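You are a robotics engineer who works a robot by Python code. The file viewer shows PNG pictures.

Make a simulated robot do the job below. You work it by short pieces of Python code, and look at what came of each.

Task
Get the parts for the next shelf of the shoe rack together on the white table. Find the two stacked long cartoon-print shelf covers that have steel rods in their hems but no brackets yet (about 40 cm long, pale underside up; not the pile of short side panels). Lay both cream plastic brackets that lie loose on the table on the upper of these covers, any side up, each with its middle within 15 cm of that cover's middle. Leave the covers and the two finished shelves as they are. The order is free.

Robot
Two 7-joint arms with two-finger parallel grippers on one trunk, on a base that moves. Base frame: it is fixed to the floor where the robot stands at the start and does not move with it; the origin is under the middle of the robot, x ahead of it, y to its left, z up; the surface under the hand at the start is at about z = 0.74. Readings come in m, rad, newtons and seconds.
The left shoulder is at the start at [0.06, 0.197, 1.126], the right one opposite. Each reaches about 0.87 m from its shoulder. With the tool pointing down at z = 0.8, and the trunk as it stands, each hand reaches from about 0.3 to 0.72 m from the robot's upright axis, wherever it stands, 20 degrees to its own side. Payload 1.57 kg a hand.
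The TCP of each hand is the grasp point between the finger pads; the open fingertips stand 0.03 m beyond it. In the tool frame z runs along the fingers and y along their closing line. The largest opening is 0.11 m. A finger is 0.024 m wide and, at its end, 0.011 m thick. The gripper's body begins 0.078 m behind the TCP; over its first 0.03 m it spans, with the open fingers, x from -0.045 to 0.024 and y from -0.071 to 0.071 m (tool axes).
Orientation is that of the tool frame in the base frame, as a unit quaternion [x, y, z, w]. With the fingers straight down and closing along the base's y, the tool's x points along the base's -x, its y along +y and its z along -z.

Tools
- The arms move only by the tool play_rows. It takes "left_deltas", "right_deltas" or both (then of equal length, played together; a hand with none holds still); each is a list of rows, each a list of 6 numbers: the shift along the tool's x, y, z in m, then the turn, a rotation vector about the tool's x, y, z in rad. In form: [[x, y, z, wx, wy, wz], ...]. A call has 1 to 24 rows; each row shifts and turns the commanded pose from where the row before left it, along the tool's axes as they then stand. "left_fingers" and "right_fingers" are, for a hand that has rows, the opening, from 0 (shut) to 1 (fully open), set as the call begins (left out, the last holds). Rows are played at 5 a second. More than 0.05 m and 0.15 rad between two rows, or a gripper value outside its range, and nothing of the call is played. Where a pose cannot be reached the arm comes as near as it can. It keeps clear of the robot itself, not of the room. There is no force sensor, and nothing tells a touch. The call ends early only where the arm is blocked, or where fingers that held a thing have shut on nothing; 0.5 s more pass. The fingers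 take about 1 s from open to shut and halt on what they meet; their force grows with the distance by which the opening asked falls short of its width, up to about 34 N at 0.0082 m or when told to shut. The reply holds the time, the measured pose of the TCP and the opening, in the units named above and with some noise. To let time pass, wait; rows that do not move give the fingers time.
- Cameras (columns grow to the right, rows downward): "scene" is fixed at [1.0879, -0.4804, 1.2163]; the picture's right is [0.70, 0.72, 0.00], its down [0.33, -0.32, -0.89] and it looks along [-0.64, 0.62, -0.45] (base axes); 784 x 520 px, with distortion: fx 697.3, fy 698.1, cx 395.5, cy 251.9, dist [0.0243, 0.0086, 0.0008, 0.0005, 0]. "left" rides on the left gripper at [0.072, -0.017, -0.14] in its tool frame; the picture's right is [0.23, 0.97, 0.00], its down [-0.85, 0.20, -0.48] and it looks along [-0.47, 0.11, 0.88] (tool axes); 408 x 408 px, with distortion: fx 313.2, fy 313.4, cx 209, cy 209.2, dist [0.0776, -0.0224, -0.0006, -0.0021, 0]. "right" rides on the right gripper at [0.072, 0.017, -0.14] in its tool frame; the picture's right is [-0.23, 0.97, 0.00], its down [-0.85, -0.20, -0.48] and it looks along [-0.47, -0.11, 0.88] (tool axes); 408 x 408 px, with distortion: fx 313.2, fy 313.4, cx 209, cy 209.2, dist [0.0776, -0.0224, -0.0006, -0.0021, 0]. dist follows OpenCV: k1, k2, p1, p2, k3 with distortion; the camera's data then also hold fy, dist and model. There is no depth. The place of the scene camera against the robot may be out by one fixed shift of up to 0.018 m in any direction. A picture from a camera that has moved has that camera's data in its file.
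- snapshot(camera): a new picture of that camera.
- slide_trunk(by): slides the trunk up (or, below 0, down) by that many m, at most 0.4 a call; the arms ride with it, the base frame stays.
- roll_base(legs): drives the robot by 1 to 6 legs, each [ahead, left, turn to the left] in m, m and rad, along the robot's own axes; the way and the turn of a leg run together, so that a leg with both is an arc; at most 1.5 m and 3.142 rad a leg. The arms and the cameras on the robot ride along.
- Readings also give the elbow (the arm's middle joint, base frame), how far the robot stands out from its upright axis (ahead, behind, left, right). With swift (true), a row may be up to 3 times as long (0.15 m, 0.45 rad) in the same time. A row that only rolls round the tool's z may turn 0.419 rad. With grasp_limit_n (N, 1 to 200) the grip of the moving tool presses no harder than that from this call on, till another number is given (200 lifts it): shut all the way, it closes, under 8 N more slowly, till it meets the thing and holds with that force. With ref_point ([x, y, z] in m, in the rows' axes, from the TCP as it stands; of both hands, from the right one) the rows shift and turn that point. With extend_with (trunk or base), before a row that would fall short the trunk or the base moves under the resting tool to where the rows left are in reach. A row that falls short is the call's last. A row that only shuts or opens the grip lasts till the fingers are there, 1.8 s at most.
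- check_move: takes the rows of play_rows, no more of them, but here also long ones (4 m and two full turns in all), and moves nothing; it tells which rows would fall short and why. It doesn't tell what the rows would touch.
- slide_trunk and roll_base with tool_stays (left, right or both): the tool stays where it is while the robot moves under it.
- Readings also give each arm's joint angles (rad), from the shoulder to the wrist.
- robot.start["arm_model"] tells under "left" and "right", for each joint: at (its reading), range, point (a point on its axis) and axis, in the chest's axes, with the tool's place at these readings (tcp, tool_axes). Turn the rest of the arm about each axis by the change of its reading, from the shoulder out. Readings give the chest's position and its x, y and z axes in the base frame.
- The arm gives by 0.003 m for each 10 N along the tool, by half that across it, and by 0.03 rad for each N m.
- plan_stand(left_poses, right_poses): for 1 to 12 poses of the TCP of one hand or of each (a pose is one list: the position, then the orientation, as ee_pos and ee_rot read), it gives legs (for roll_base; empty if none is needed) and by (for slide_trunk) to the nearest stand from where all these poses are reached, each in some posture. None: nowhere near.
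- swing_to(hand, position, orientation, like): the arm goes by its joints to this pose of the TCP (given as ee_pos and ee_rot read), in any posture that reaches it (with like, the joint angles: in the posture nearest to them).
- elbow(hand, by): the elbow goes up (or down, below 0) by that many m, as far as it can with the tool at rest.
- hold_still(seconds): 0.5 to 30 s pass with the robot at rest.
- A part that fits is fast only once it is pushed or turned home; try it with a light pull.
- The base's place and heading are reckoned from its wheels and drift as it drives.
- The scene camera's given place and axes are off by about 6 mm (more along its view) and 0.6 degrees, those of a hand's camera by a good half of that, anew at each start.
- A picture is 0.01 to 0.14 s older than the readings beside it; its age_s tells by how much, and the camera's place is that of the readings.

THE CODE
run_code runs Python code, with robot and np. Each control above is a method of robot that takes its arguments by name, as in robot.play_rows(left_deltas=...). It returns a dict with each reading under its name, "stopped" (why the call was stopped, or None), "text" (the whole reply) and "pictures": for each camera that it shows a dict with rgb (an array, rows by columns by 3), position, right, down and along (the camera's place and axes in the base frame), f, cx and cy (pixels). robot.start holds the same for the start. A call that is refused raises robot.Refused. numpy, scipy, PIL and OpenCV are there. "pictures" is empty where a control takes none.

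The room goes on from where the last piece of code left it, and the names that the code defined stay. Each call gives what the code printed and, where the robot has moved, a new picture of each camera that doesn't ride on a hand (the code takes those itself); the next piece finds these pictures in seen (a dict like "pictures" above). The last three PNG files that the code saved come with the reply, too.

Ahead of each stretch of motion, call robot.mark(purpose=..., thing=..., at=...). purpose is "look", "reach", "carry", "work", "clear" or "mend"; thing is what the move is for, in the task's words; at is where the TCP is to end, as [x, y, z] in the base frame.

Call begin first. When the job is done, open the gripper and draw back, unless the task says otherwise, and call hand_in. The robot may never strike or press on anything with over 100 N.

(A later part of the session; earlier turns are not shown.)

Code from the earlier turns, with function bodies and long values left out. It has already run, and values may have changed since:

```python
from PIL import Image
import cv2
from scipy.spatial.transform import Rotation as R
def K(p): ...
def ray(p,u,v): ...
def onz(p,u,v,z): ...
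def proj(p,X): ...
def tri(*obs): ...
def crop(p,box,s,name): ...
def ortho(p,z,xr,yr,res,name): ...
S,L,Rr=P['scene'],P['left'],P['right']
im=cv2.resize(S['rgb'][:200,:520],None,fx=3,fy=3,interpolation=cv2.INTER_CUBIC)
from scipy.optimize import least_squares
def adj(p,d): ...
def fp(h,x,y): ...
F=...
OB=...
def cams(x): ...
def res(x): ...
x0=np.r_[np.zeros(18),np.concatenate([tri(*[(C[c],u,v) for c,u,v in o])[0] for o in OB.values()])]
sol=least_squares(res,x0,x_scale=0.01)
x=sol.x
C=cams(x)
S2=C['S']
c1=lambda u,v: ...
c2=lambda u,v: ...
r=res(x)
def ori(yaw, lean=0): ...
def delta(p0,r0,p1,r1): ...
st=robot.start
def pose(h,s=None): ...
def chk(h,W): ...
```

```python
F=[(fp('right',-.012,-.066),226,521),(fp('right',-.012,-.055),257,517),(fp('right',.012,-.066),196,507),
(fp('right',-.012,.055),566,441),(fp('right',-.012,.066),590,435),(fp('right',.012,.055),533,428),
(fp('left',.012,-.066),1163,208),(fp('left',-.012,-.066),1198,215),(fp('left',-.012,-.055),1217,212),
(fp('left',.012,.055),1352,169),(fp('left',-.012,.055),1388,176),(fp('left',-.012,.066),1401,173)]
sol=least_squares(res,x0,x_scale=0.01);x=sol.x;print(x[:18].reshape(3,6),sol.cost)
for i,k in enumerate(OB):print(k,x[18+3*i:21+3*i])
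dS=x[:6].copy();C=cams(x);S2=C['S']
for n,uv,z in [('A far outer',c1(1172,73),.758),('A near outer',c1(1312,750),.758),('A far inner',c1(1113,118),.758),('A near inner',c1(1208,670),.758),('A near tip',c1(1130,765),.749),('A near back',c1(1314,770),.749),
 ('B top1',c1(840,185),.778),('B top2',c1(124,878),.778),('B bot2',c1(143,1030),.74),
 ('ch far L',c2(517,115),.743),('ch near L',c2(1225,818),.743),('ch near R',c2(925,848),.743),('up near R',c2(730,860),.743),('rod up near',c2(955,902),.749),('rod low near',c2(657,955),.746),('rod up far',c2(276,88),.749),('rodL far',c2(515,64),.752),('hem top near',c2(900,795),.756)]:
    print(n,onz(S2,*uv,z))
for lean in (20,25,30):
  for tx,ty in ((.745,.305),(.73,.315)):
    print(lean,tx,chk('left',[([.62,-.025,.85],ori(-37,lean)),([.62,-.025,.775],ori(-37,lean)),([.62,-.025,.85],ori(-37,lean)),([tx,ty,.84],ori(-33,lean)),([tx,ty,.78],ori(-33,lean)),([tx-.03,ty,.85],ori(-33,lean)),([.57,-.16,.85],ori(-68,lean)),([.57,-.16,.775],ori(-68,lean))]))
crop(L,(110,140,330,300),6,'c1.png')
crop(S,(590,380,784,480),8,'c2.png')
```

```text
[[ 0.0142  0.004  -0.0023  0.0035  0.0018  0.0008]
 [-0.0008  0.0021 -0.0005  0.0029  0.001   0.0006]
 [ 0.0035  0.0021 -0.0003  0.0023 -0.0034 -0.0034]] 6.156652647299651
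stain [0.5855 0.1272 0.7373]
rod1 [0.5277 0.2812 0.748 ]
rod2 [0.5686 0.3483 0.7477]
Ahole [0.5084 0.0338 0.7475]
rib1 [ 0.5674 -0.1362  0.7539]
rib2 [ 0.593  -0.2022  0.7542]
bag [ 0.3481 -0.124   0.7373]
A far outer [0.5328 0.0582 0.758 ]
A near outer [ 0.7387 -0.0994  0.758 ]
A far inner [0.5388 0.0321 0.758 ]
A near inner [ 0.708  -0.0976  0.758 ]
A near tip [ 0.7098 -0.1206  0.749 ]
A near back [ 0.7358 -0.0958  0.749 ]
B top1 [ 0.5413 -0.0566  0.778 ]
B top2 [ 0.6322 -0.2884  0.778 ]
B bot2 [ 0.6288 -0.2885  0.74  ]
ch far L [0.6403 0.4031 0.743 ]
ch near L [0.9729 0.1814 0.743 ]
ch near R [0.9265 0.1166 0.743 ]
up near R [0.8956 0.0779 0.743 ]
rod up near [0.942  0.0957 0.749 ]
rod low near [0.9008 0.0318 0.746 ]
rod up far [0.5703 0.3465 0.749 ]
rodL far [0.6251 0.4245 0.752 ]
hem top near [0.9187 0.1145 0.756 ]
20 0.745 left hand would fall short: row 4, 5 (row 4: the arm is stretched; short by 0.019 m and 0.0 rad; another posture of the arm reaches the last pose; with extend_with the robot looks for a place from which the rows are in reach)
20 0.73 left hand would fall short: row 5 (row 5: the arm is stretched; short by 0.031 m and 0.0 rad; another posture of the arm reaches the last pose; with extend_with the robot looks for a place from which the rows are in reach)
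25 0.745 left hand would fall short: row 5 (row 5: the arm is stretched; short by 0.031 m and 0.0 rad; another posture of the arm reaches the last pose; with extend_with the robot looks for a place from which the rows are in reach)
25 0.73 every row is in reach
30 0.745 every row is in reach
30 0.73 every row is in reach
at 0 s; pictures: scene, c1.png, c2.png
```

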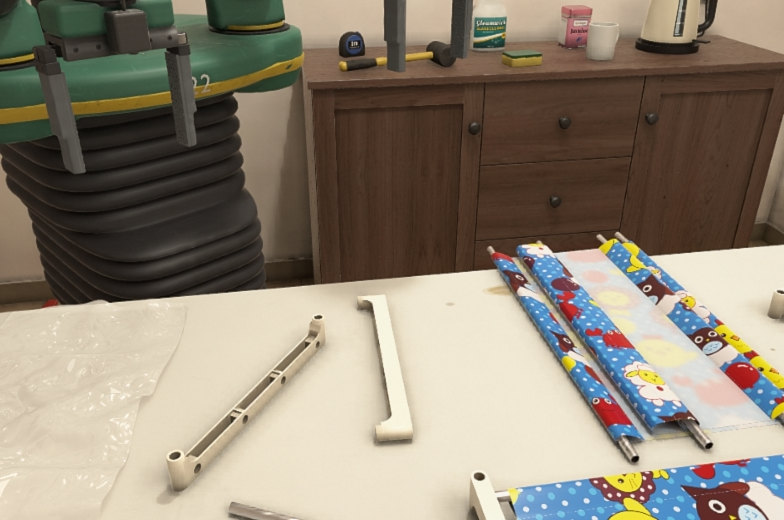

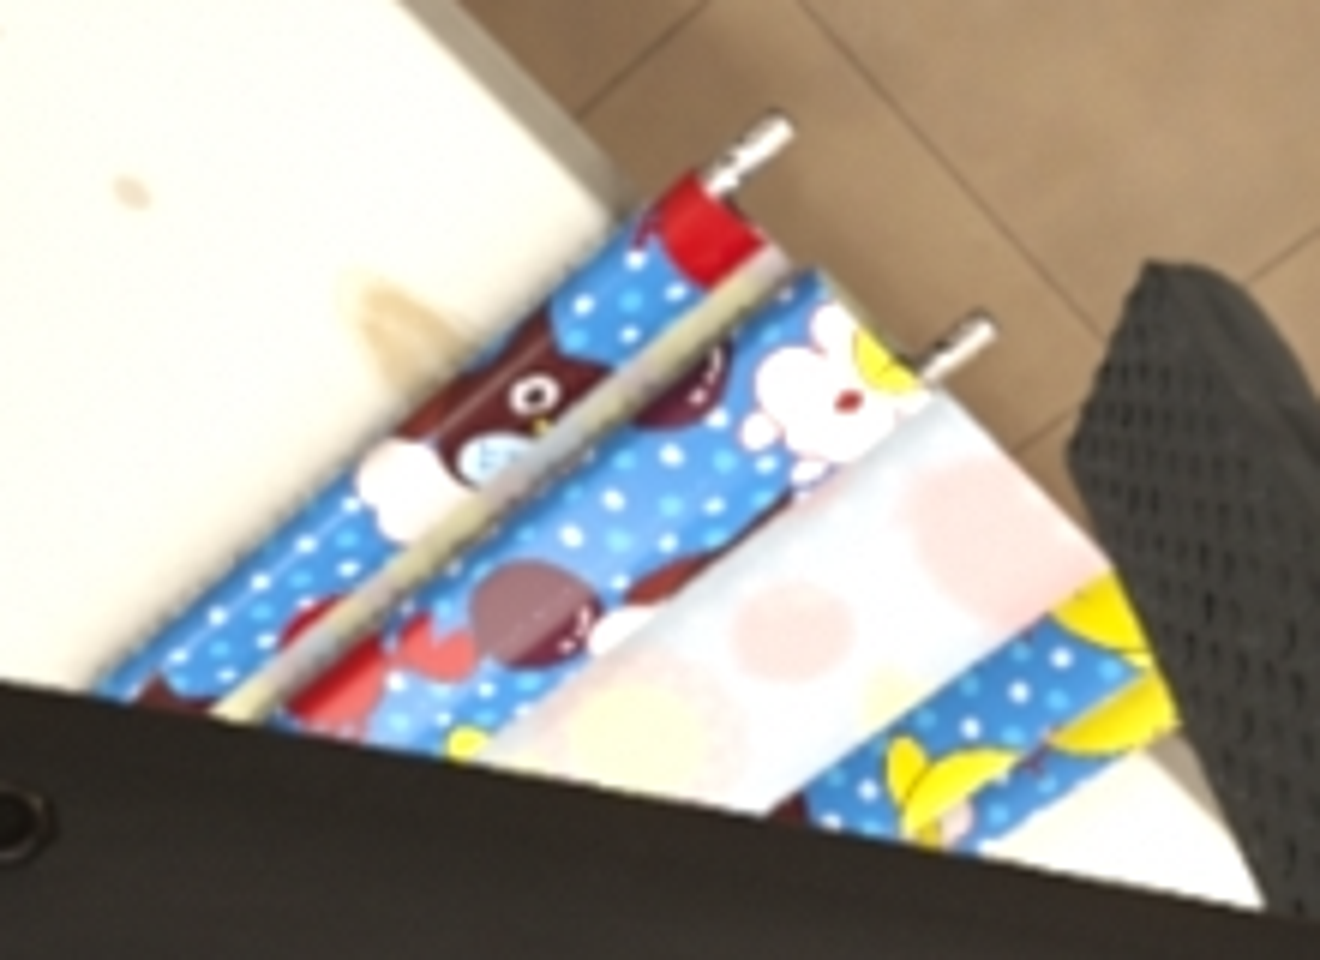

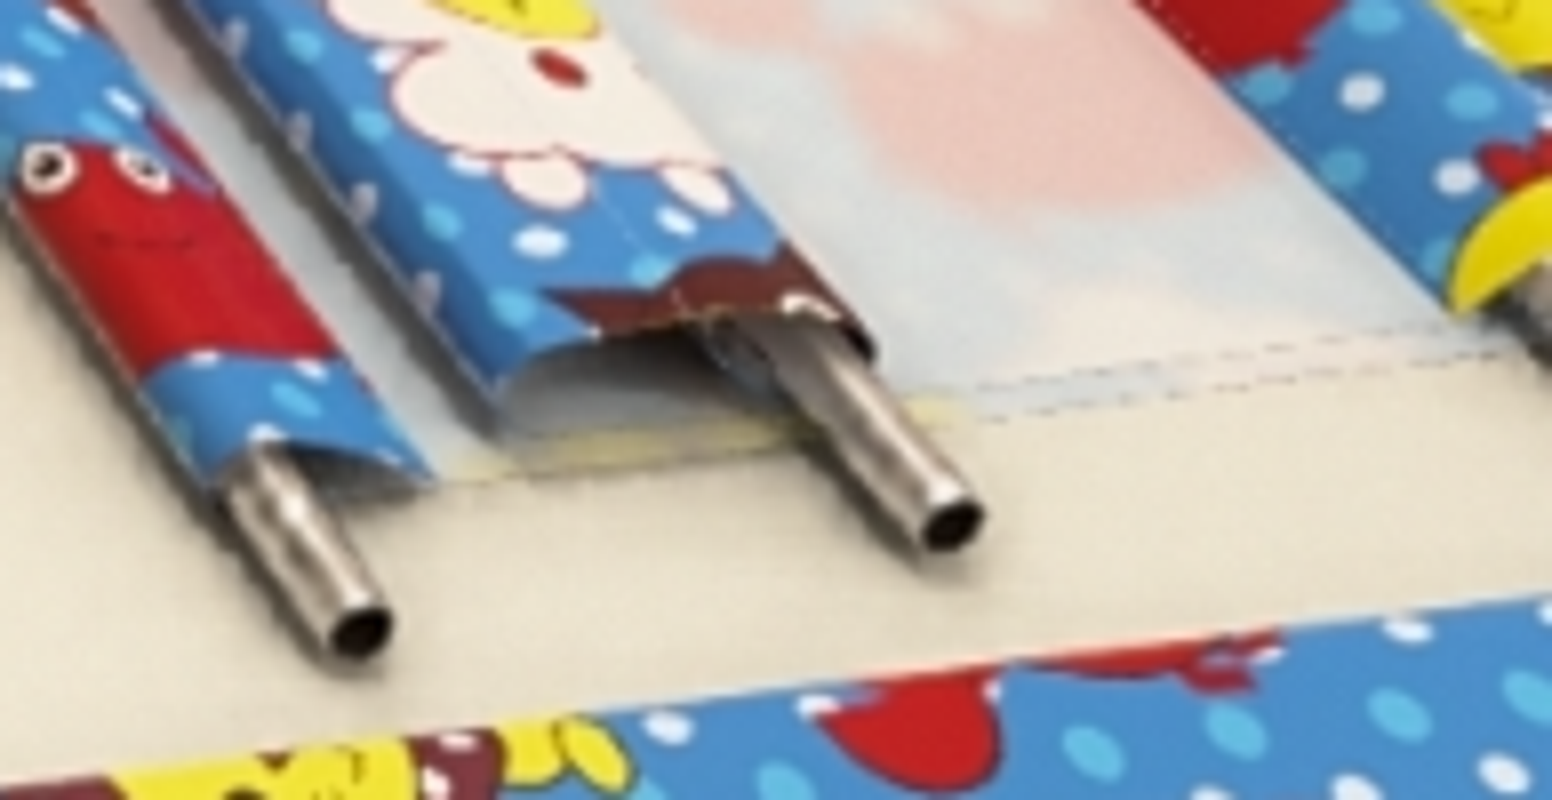

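```python
from scipy.spatial.transform import Slerp
from scipy.interpolate import PchipInterpolator
def path(h,W,step=0.04,astep=0.12,nmin=3):
    p,r=pose(h)
    Ps=np.array([p]+[w[0] for w in W]);Rs=R.concatenate([r]+[w[1] for w in W])
    d=[max(np.linalg.norm(Ps[i+1]-Ps[i])/step,(Rs[i].inv()*Rs[i+1]).magnitude()/astep,1e-3) for i in range(len(W))]
    s=np.r_[0,np.cumsum(d)];f=PchipInterpolator(s,Ps);g=Slerp(s,Rs)
    n=max(nmin,int(np.ceil(s[-1]))+2)
    while True:
        w=np.minimum(np.minimum(np.arange(1,n+1),np.arange(n,0,-1)),3.);t=np.minimum(np.r_[0,np.cumsum(w)]/w.sum()*s[-1],s[-1])
        rows=np.array([delta(f(t[i]),g(t[i]),f(t[i+1]),g(t[i+1])) for i in range(n)])
        if np.linalg.norm(rows[:,:3],axis=1).max()<.049 and np.linalg.norm(rows[:,3:],axis=1).max()<.148: return rows.tolist()
        n+=1
def show():
    p,r=pose('left');z=r.apply([0,0,1]);y=r.apply([0,1,0])
    print('t',st['t'],'stopped',st['stopped'],p,'yaw',np.degrees(np.arctan2(-y[0],y[1])),'lean',np.degrees(np.arccos(-z[2])),'roll',np.degrees(y[2]),'open',st['left_opening'],st['chest position'])
def go(W,fingers=None,step=0.04,nmin=3,**kw):
    global st
    rows=path('left',W,step,nmin=nmin)
    c=robot.check_move(left_deltas=rows)['text']
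    if 'every row is in reach' not in c: print('NOT MOVED',c);return False
    if fingers is not None: kw['left_fingers']=fingers
    st=robot.play_rows(left_deltas=rows,**kw);show();return st['stopped'] is None
def snap(c,name=None,s=3):
    p=robot.snapshot(camera=c)['pictures'][c]
    if c=='scene': p=adj(p,dS)
    if name:
        im=Image.fromarray(p['rgb']);im.resize((im.width*s,im.height*s),Image.BICUBIC).save(name)
    return p
oA=ori(-37.4,30);gA=np.array([.606,-.010,.774]);pre=gA-oA.apply([0,0,.07])
robot.mark(purpose='reach',thing='cream plastic bracket lying flat',at=gA.tolist())
go([(pre,oA)],fingers=0.5)
L1=snap('left','l.png');S1=snap('scene')
```

```text
t 3.1 stopped None [0.5783 0.0118 0.8356] yaw -37.20593068200564 lean 29.760799250885135 roll -0.13569567467278235 open 0.0543 [0.0027, -0.0006, 1.1263]
at 3 s; pictures: scene, l.png
```

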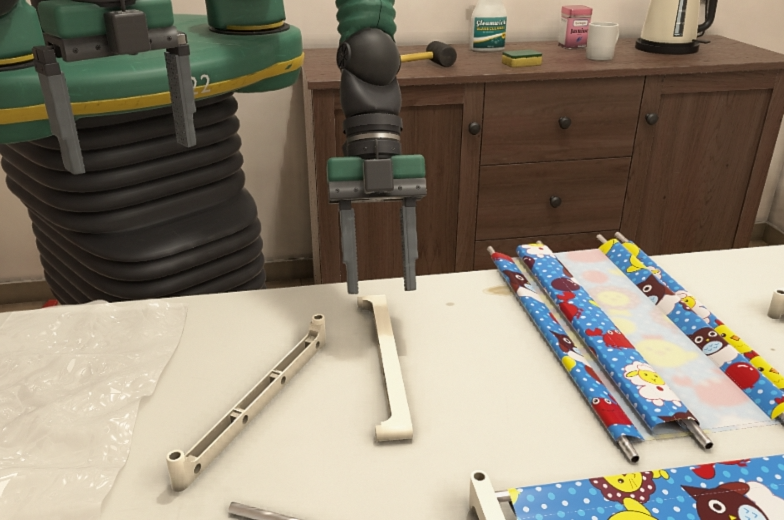

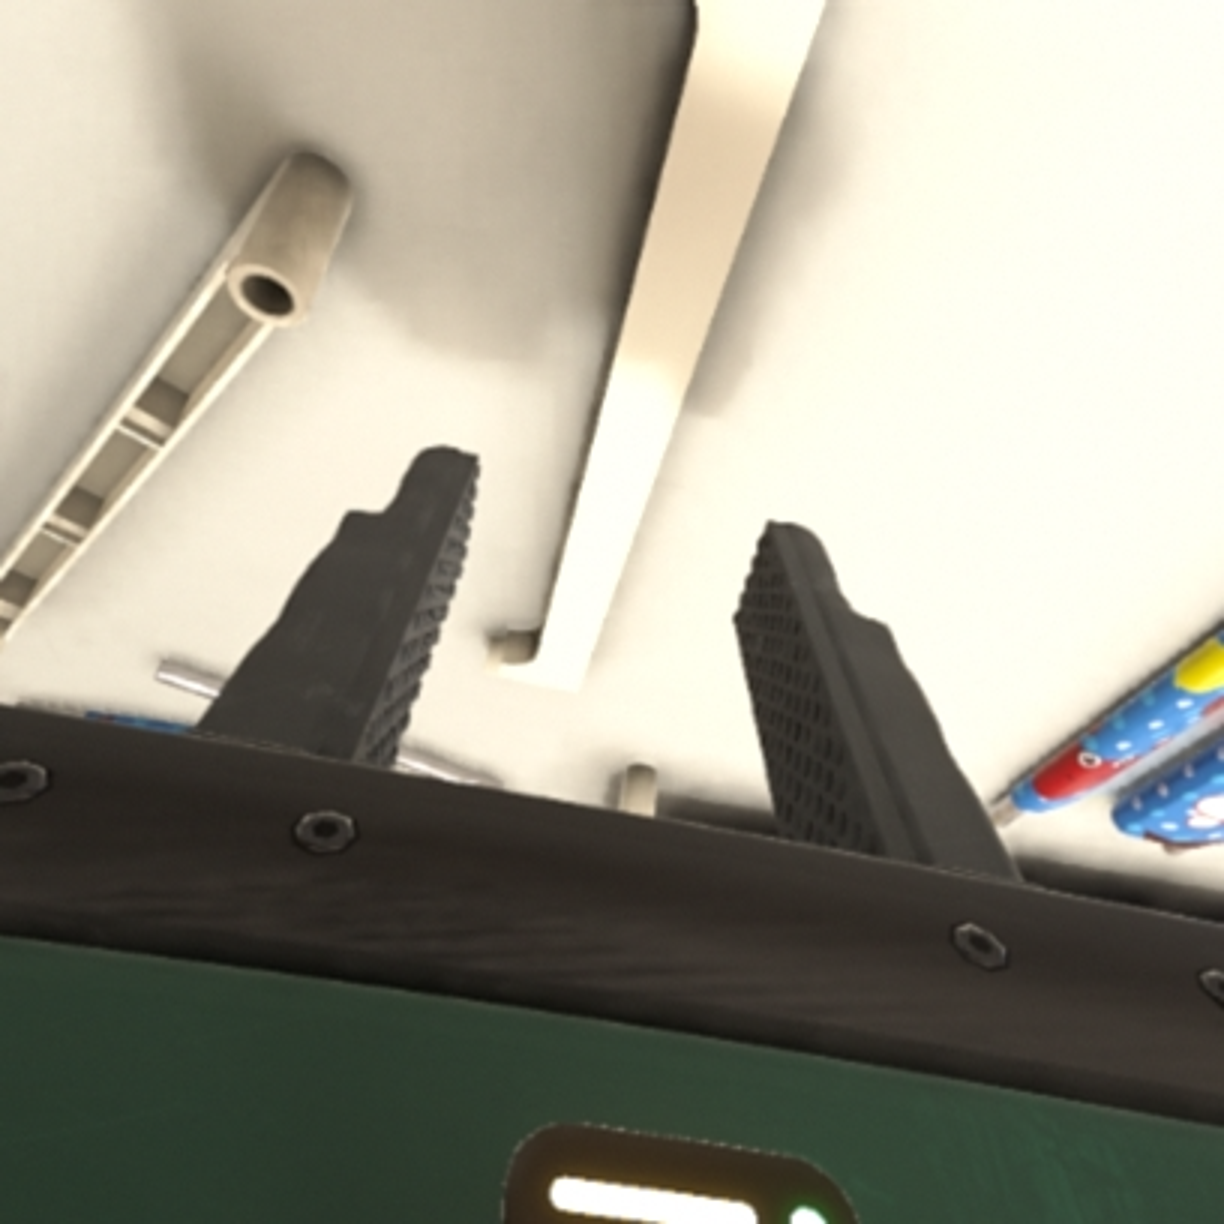

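```python
l3=lambda u,v:(u/3-.5,v/3-.5)
print('B post',tri((L1,*l3(268,294)),(S2,*c1(840,185))))
print('rib1',tri((L1,*l3(140,437)),(S2,*c1(632,458)),(Rr,266,208.5)))
print('rib2',tri((L1,*l3(60,537)),(S2,*c1(440,650)),(Rr,224,232.5)))
print('A corner',tri((L1,*l3(580,688)),(S2,*c1(1312,750))))
for z in (.752,.755):
  print(z)
  for uv in [(695,30),(612,365),(540,640),(820,10),(690,385),(585,670)]:
    q=onz(L1,*l3(*uv),z);print(q,R.from_euler('z',37.4,degrees=True).apply(q-gA))
p,r=pose('left')
print([proj(L1,p+r.apply([.012,s*.0272,.03]))*3+1.5 for s in(-1,1)])
print([proj(S2,p+r.apply([.012,s*.0327,.03])) for s in(-1,1)])
print('B base',onz(L1,*l3(318,185),.738),onz(L1,*l3(318,185),.735))
crop(S1,(320,250,440,340),10,'c1.png')
```

```text
B post (array([ 0.535 , -0.0535,  0.7742]), [0.001347519065382576, 0.0013475190653825827])
rib1 (array([ 0.5652, -0.1375,  0.7548]), [0.0025194125058621768, 0.0022278272395510872, 0.0030574259525028686])
rib2 (array([ 0.5906, -0.203 ,  0.7547]), [0.0020295131364266284, 0.0025792236002360512, 0.002800638249718259])
A corner (array([ 0.7314, -0.0938,  0.7497]), [0.0013468517790255251, 0.0013468517790255984])
0.752
[0.5311 0.0347 0.752 ] [-0.0866 -0.01   -0.022 ]
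[ 0.5893 -0.0099  0.752 ] [-0.0133 -0.0101 -0.022 ]
[ 0.692  -0.0897  0.752 ] [ 0.1168 -0.0111 -0.022 ]
[0.5362 0.0541 0.752 ] [-0.0944  0.0085 -0.022 ]
[0.6011 0.0049 0.752 ] [-0.013   0.0088 -0.022 ]
[ 0.7149 -0.0839  0.752 ] [ 0.1314  0.0074 -0.022 ]
0.755
[0.5299 0.0354 0.755 ] [-0.0881 -0.0101 -0.019 ]
[ 0.587  -0.0084  0.755 ] [-0.016  -0.0102 -0.019 ]
[ 0.6879 -0.0867  0.755 ] [ 0.1117 -0.0112 -0.019 ]
[0.5349 0.0545 0.755 ] [-0.0957  0.0081 -0.019 ]
[0.5986 0.0062 0.755 ] [-0.0157  0.0083 -0.019 ]
[ 0.7104 -0.081   0.755 ] [ 0.126  0.007 -0.019]
[array([[508.3115, 467.2536]]), array([[786.1307, 528.8438]])]
[array([[354.0812, 292.0043]]), array([[409.4046, 288.7512]])]
B base [ 0.5346 -0.0555  0.738 ] [ 0.5358 -0.0577  0.735 ]
at 3 s; pictures: c1.png
```

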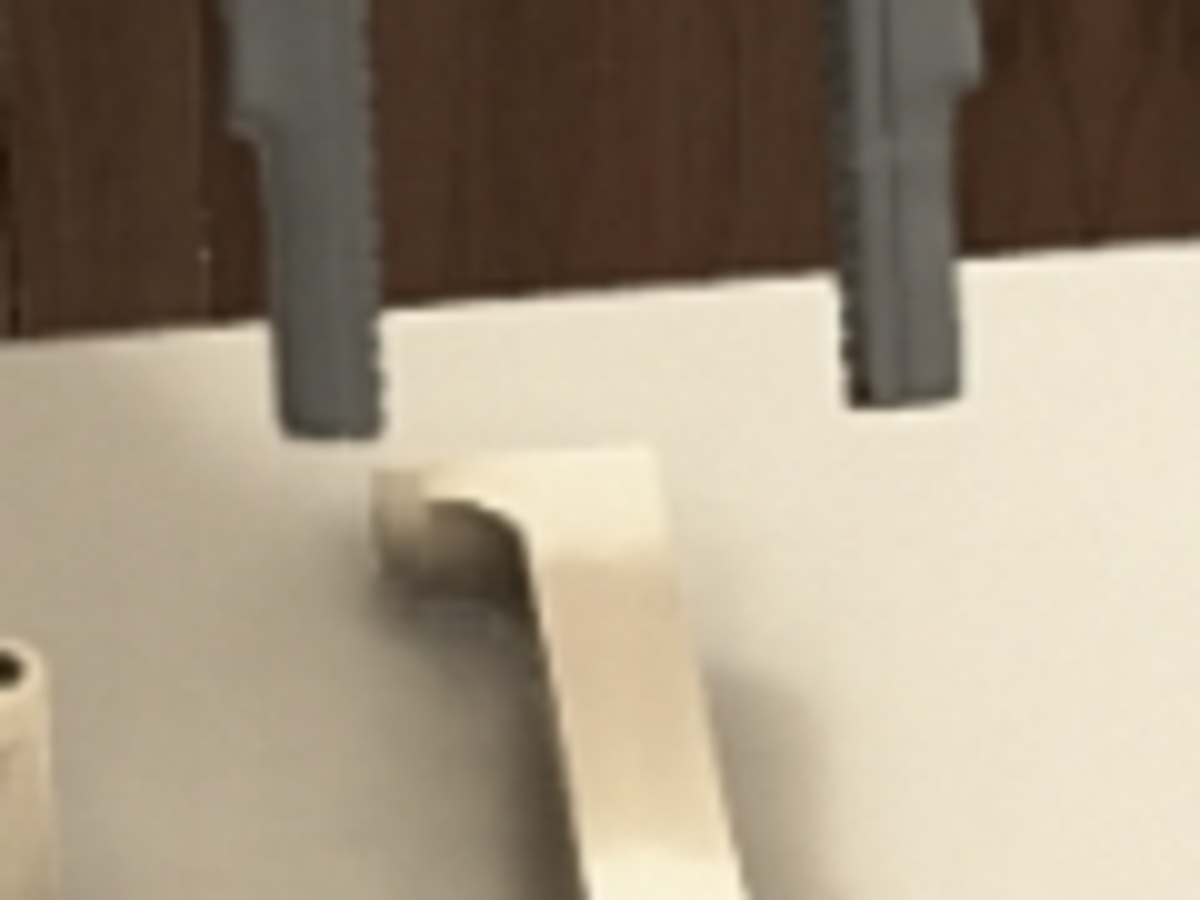

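```python
def adjh(p,d):
    M=np.array([p['right'],p['down'],p['along']]).T
    return adj(p,np.r_[M@d[:3],M@d[3:]])
l2=lambda u,v:(u/2-.5,v/2-.5)
PIC={'S':(S,'s'),'L':(L,'l'),'R':(Rr,'r'),'L1':(L1,'l')}
p1,r1=pose('left');o1=st['left_opening']/2
FIX=[('S',X,(u/3-.5,v/3-.5)) for X,u,v in F]
FIX+=[('L',fp('left',.012,-.055),l2(218,282)),('L',fp('left',.012,.055),l2(603,368)),('L',fp('left',-.012,-.055),l2(213,357)),('L',fp('left',-.012,.055),l2(577,432)),
('R',fp('right',.012,-.055),l2(210,350)),('R',fp('right',.012,.055),l2(599,264)),('R',fp('right',-.012,-.055),l2(239,416)),('R',fp('right',-.012,.055),l2(604,340)),
('L1',p1+r1.apply([.012,-o1,.03]),l3(478,457)),('L1',p1+r1.apply([.012,o1,.03]),l3(770,520)),
('S',p1+r1.apply([.012,-o1,.03]),(320+38.3-.5,250+43.8-.5)),('S',p1+r1.apply([.012,o1,.03]),(320+84.5-.5+0,250+40.8-.5))]
OB.update({'Bpost':[('S',*c1(840,185)),('L1',*l3(268,294))],'Acorner':[('L1',*l3(580,688)),('S',*c1(1312,750))],
'Ainner':[('L1',*l3(695,20)),('S',*c1(1113,120))]})
OB['rib1']=OB['rib1'][:2]+[('L1',*l3(140,437))];OB['rib2']=OB['rib2'][:2]+[('L1',*l3(60,537))]
def cams(x): return {k:(adj(p,x[:6]) if t=='s' else adjh(p,x[6:12] if t=='l' else x[12:18])) for k,(p,t) in PIC.items()}
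def res(x):
    C=cams(x);r=[]
    for c,X,uv in FIX: r+=list((proj(C[c],X)[0]-uv)/1.5)
    for i,(k,o) in enumerate(OB.items()):
        X=x[18+3*i:21+3*i]
        for c,u,v in o: r+=list(proj(C[c],X)[0]-[u,v])
    r+=list(x[:3]/0.012)+list(x[3:6]/0.008)+list(x[6:9]/0.003)+list(x[9:12]/0.005)+list(x[12:15]/0.003)+list(x[15:18]/0.005)
    return np.array(r)
def bundle():
    global x,dS,dL,C,S2
    C=cams(np.zeros(18))
    x0=np.r_[np.zeros(18),np.concatenate([tri(*[(C[c],u,v) for c,u,v in o])[0] for o in OB.values()])]
    sol=least_squares(res,x0,x_scale=0.01,loss='soft_l1');x=sol.x;print(x[:18].reshape(3,6),sol.cost,np.abs(res(x)).max())
    for i,k in enumerate(OB):print(k,x[18+3*i:21+3*i])
    dS=x[:6].copy();dL=x[6:12].copy();C=cams(x);S2=C['S']
bundle()
for uv in [(695,30),(612,365),(540,640),(820,10),(690,385),(585,670),(490,665)]:
    q=onz(C['L1'],*l3(*uv),.753);print(q,R.from_euler('z',37.4,degrees=True).apply(q-gA))
for uv in [(1172,73),(1312,750),(1130,765),(1040,100)]:
    q=onz(S2,*c1(*uv),.75);print(q,R.from_euler('z',37.4,degrees=True).apply(q-gA))
```

```text
[[ 0.0123  0.0041  0.0001  0.0039 -0.0021  0.0003]
 [ 0.0031  0.0014  0.0018  0.0009 -0.0007  0.0018]
 [ 0.0038  0.0032  0.0047 -0.0057  0.0014  0.0033]] 14.901526385021564 2.828578811801151
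stain [0.5867 0.127  0.7386]
rod1 [0.5294 0.2805 0.7493]
rod2 [0.5702 0.3472 0.7492]
Ahole [0.5101 0.0332 0.7482]
rib1 [ 0.5693 -0.1366  0.756 ]
rib2 [ 0.5942 -0.2021  0.7557]
bag [ 0.3513 -0.1244  0.7387]
Bpost [ 0.537  -0.0522  0.7745]
Acorner [ 0.7319 -0.0918  0.7503]
Ainner [0.5327 0.0375 0.7529]
[0.5339 0.0369 0.753 ] [-0.0858 -0.0065 -0.021 ]
[ 0.5916 -0.0074  0.753 ] [-0.013  -0.0067 -0.021 ]
[ 0.6931 -0.0866  0.753 ] [ 0.1158 -0.008  -0.021 ]
[0.539  0.0562 0.753 ] [-0.0934  0.0119 -0.021 ]
[0.6032 0.0073 0.753 ] [-0.0127  0.012  -0.021 ]
[ 0.7158 -0.0809  0.753 ] [ 0.1303  0.0104 -0.021 ]
[ 0.7034 -0.114   0.753 ] [ 0.1405 -0.0235 -0.021 ]
[0.5228 0.0686 0.75  ] [-0.1138  0.0119 -0.024 ]
[ 0.7317 -0.0915  0.75  ] [ 0.1493  0.0117 -0.024 ]
[ 0.71   -0.1201  0.75  ] [ 0.1495 -0.0243 -0.024 ]
[0.509  0.0344 0.75  ] [-0.104  -0.0236 -0.024 ]
at 3 s; pictures: none, as the robot has not moved
```

```python
oA=ori(-37.7,30);gA=gA+R.from_euler('z',-37.4,degrees=True).apply([0,.0026,0]);gA[2]=.7735
robot.mark(purpose='reach',thing='cream plastic bracket lying flat',at=gA.tolist())
if go([(gA,oA)],step=.02):
    st=robot.play_rows(left_deltas=[[0]*6],left_fingers=0,grasp_limit_n=22);show()
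pA,rA=pose('left')
L2=adjh(snap('left','l.png',2),dL);S1=snap('scene');crop(S1,(300,260,480,460),5,'c1.png')
```

```text
t 4.8 stopped None [ 0.608  -0.0091  0.7733] yaw -37.75439244689914 lean 29.943594253510796 roll 0.19902284942361356 open 0.0543 [0.0029, -0.0002, 1.1256]
t 6.8 stopped None [ 0.6084 -0.0101  0.7746] yaw -37.74460282590748 lean 30.048561790569998 roll 0.23477065975448475 open 0.0171 [0.0026, -0.0002, 1.1257]
at 7 s; pictures: scene, l.png, c1.png
```

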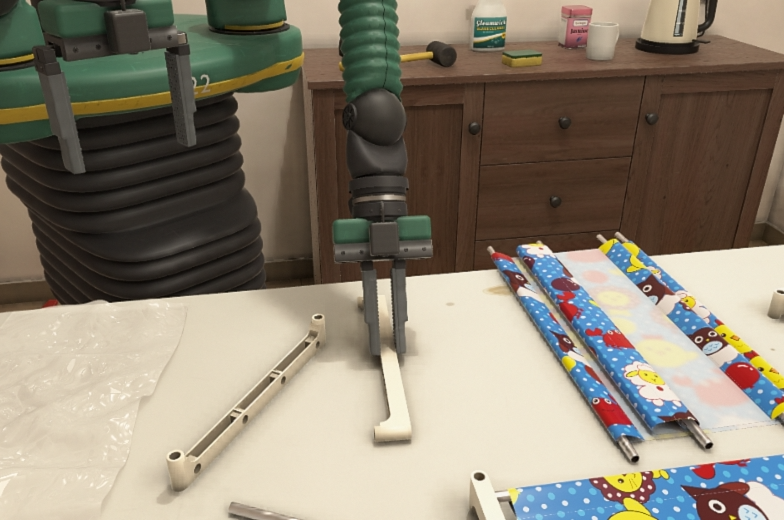

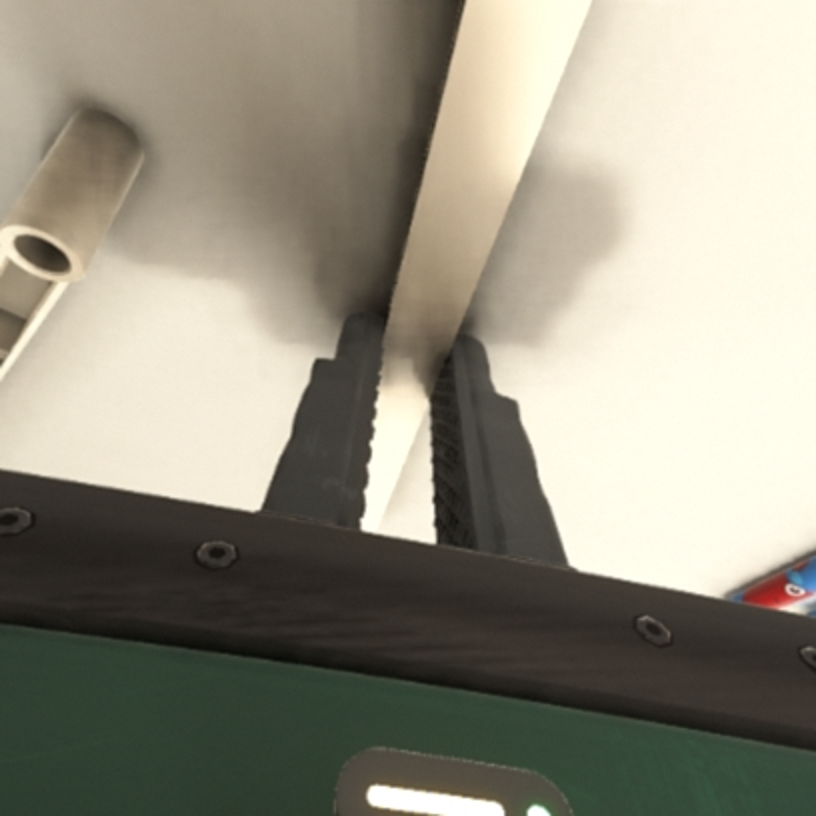

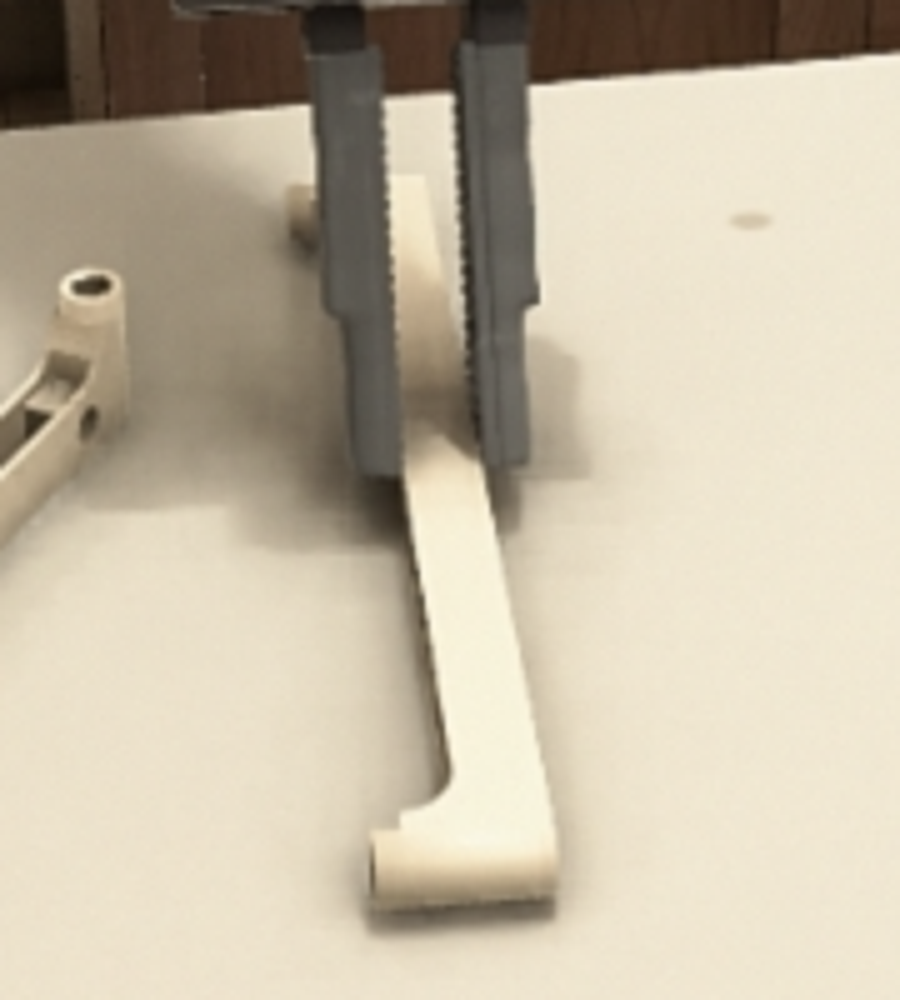

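```python
c8=lambda u,v:(590+u/8-.5,380+v/8-.5)
l6=lambda u,v:(110+u/6-.5,140+v/6-.5)
a=onz(S2,*c2(517,115),.741);b=onz(S2,*c8(1455,315),.741)
yawC=np.degrees(np.arctan2(*(b-a)[[1,0]]));print(a,b,yawC)
RC=R.from_euler('z',yawC,degrees=True);OC=(a+b)/2;OC[2]=0
cv=lambda q:RC.inv().apply(q-OC)
for n,p,uv,z in [('L edge',C['L'],l6(1115,570),.741),('L edge',C['L'],l6(770,808),.741),('R edge',C['L'],l6(935,395),.747),('R edge',C['L'],l6(480,760),.747),('R outer',C['L'],l6(815,268),.745),
 ('R edge S',S2,c8(878,355),.747),('R edge S',S2,c8(878,355),.75),('rod',S2,c8(950,522),.747),('rod',S2,c8(950,522),.749),('outer',S2,c8(497,430),.741),('rodL',S2,c2(515,64),.749),('rodL2',S2,c2(590,55),.749),('hemL top',S2,c2(575,76),.753),('hemL out',C['L'],l6(1140,675),.749)]:
    print(n,z,cv(onz(p,*uv,z)))
print('rod2',cv(x[24:27]))
print('corner',cv(tri((S2,*c2(517,115)),(C['L'],*l6(1118,568)))[0]))
print('pink',cv(tri((S2,*c2(502,226)),(C['L'],*l6(792,632)))[0]))
print('sheep nose',cv(tri((S2,*c2(285,115)),(C['L'],*l6(849,402)))[0]))
```

```text
[0.6381 0.409  0.741 ] [0.9663 0.1924 0.741 ] -33.41632165042629
L edge 0.741 [-0.1974 -0.001   0.741 ]
L edge 0.741 [-0.0706 -0.0032  0.741 ]
R edge 0.747 [-0.1972 -0.0826  0.747 ]
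R edge 0.747 [-0.0236 -0.0802  0.747 ]
R outer 0.745 [-0.1977 -0.1316  0.745 ]
R edge S 0.747 [ 0.197  -0.0815  0.747 ]
R edge S 0.75 [ 0.2001 -0.0841  0.75  ]
rod 0.747 [ 0.2255 -0.09    0.747 ]
rod 0.749 [ 0.2274 -0.0917  0.749 ]
outer 0.741 [ 0.1952 -0.1307  0.741 ]
rodL 0.749 [-0.2232  0.0106  0.749 ]
rodL2 0.749 [-0.2255  0.043   0.749 ]
hemL top 0.753 [-0.2015  0.0241  0.753 ]
hemL out 0.749 [-0.183   0.0272  0.749 ]
rod2 [-0.2193 -0.089   0.7492]
corner [-0.1981  0.0004  0.7399]
pink [-0.1168 -0.045   0.7399]
sheep nose [-0.1819 -0.1009  0.7571]
at 7 s; pictures: none, as the robot has not moved
```

```python
vc=lambda u,w,z:OC+RC.apply([u,w,z])
oC=ori(yawC,30);tA=vc(-.045,-.0505,.7765)
robot.mark(purpose='carry',thing='cream plastic bracket, onto the upper shelf cover',at=tA.tolist())
go([(pA+[0,0,.035],oA),(pA+[.02,.05,.07],oA),(tA+[-.015,-.04,.06],oC),(tA+[0,0,.03],oC)],step=.035)
L3=adjh(snap('left','l.png',3),dL);S1=snap('scene');crop(S1,(480,200,784,470),4,'c1.png')
```

```text
t 8.7 stopped stopped in row 8 (left hand): the held thing left the tool; the commanded pose is now the measured one [0.6769 0.1518 0.8407] yaw -35.796353811992624 lean 29.864141052761713 roll -0.4737417680125243 open 0.0001 [0.0033, 0.0011, 1.1262]
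at 9 s; pictures: scene, l.png, c1.png
```

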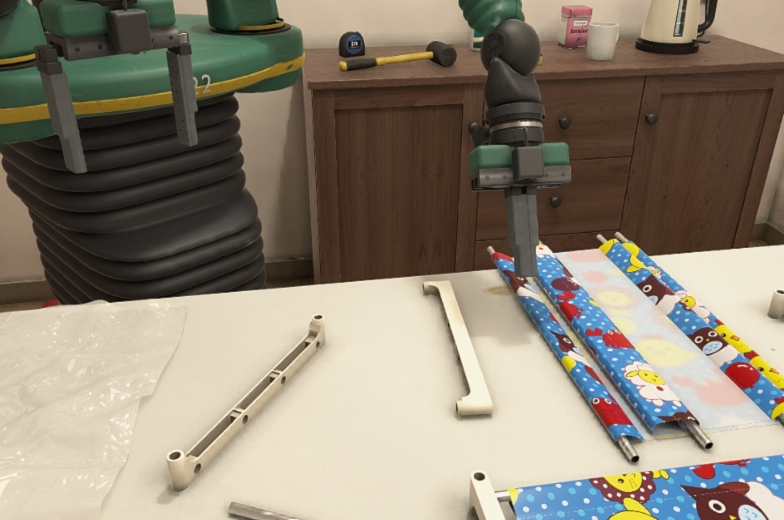

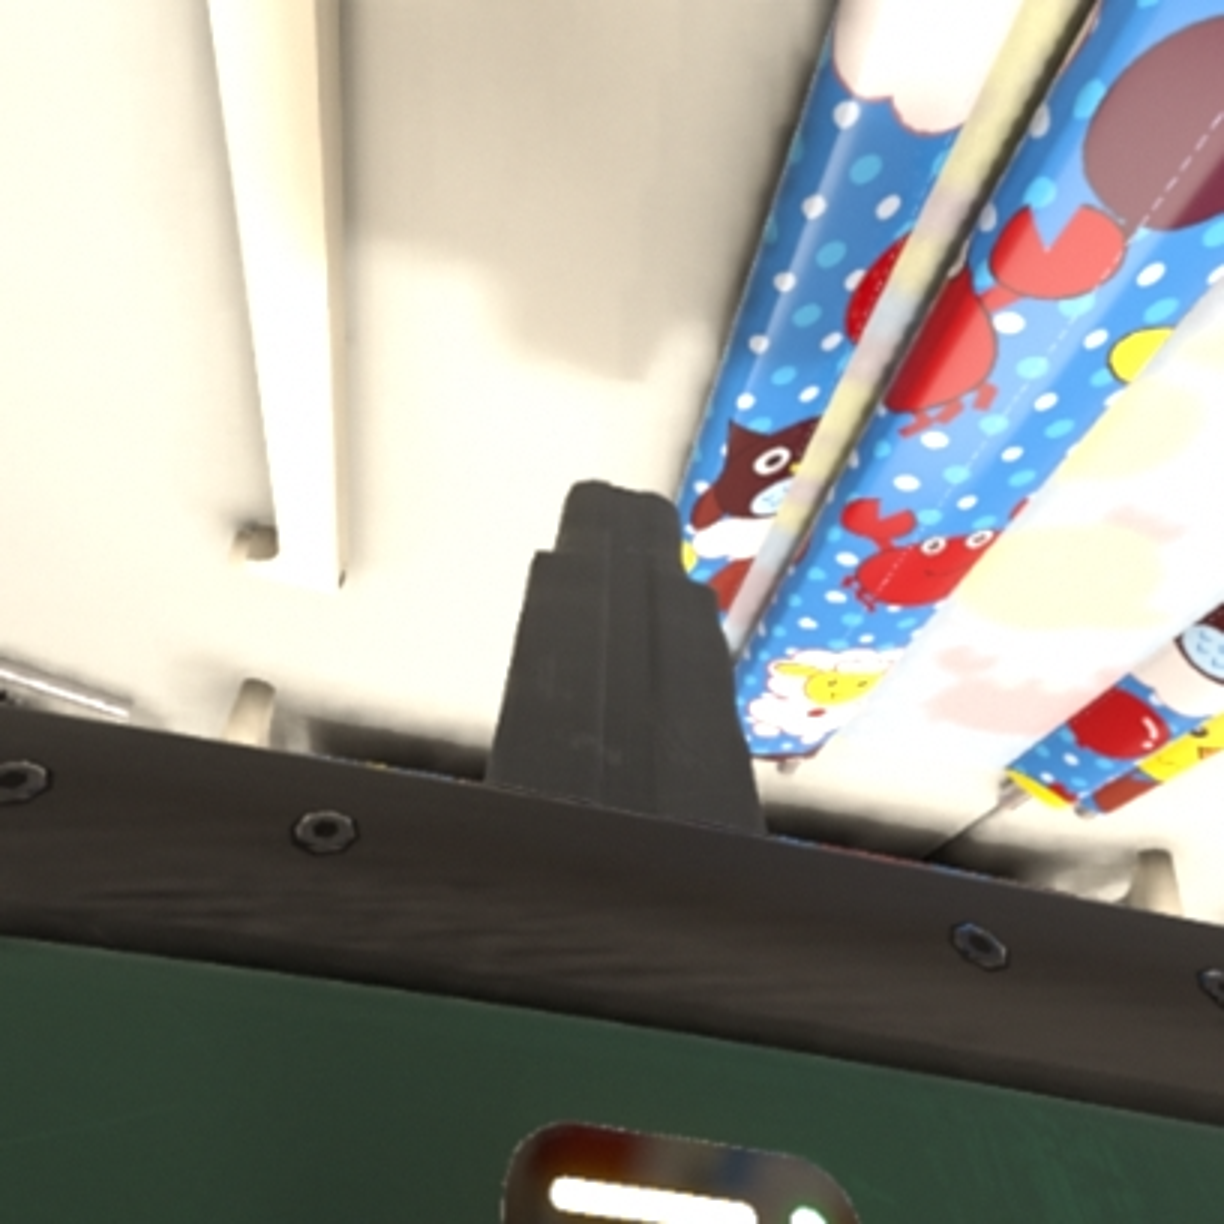

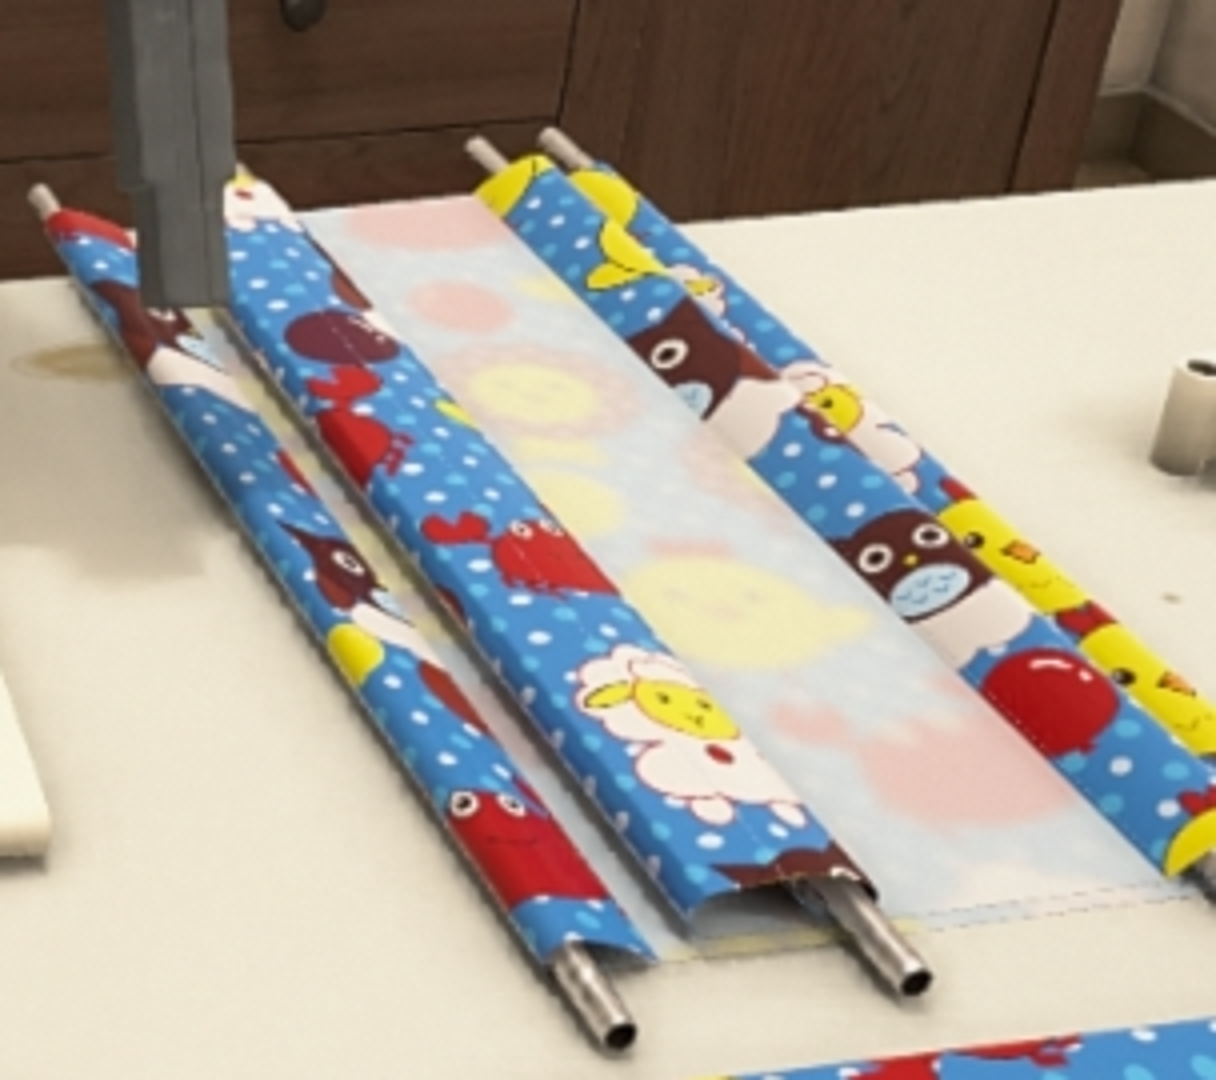

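```python
crop(L1,(0,40,130,230),7,'c1.png')
crop(S1,(405,265,515,430),8,'c2.png')
crop(S,(200,340,310,440),11,'c3.png')
print(st['text'])
for uv in [(207,10),(245,260),(278,530),(317,10),(328,260),(338,580),(340,10),(343,260)]:
    print(uv,cv(onz(L3,*l3(*uv),.7535)),cv(onz(L3,*l3(*uv),.7385)))
print('eye',tri((L3,*l3(772,461)),(S2,*c2(386,482))))
print('crab eye',tri((L3,*l3(934,546)),(S2,*c2(561,449))))
print('corner',tri((L3,*l3(1003,772)),(S2,*c8(1455,315))))
```

```text
t: 8.7
left_ee_pos: [0.6769, 0.1518, 0.8407]
left_ee_rot: [0.296, 0.92, -0.083, 0.244]
left_opening: 0.0001
left_joint angles: [0.351, 1.084, 0.478, 1.382, -0.12, 0.354, -0.71]
left_elbow: [0.3393, 0.2832, 1.2453]
right_ee_pos: [0.4113, -0.1837, 1.0035]
right_ee_rot: [0.001, 1.0, -0.001, -0.002]
right_opening: 0.1103
right_joint angles: [-0.106, 0.183, -0.075, 2.103, 0.017, 0.855, 0.021]
right_elbow: [0.1486, -0.19, 1.4255]
left joints allow a turn about the tool's z of: [2.967, -4.538]
trunk travel left (down, up): [-0.621, 0.369]
robot x, y, heading: [0.0001, -0.0019, -0.003]
stands out: [0.704, 0.311, 0.35, 0.29]
chest position: [0.0033, 0.0011, 1.1262]
chest axes: [[1.0, -0.0001, -0.0027], [0.0001, 1.0, -0.0011], [0.0027, 0.0011, 1.0]]
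stopped in row 8 (left hand): the held thing left the tool; the commanded pose is now the measured one
(207, 10) [-0.0519 -0.2802  0.7535] [-0.0431 -0.2872  0.7385]
(245, 260) [ 0.0004 -0.2842  0.7535] [ 0.0137 -0.2915  0.7385]
(278, 530) [ 0.1041 -0.2938  0.7535] [ 0.1263 -0.302   0.7385]
(317, 10) [-0.0566 -0.2606  0.7535] [-0.0483 -0.2659  0.7385]
(328, 260) [-0.0047 -0.2653  0.7535] [ 0.0081 -0.271   0.7385]
(338, 580) [ 0.1271 -0.2776  0.7535] [ 0.1513 -0.2843  0.7385]
(340, 10) [-0.0576 -0.2566  0.7535] [-0.0493 -0.2615  0.7385]
(343, 260) [-0.0056 -0.2619  0.7535] [ 0.0071 -0.2673  0.7385]
eye (array([0.7474, 0.1544, 0.7474]), [0.00041347292137224165, 0.0004134729213720418])
crab eye (array([0.7818, 0.1909, 0.7588]), [0.00011569659097365593, 0.00011569659097370434])
corner (array([0.9668, 0.1895, 0.743 ]), [0.00010678409593472192, 0.00010678409593461594])
at 9 s; pictures: c1.png, c2.png, c3.png
```

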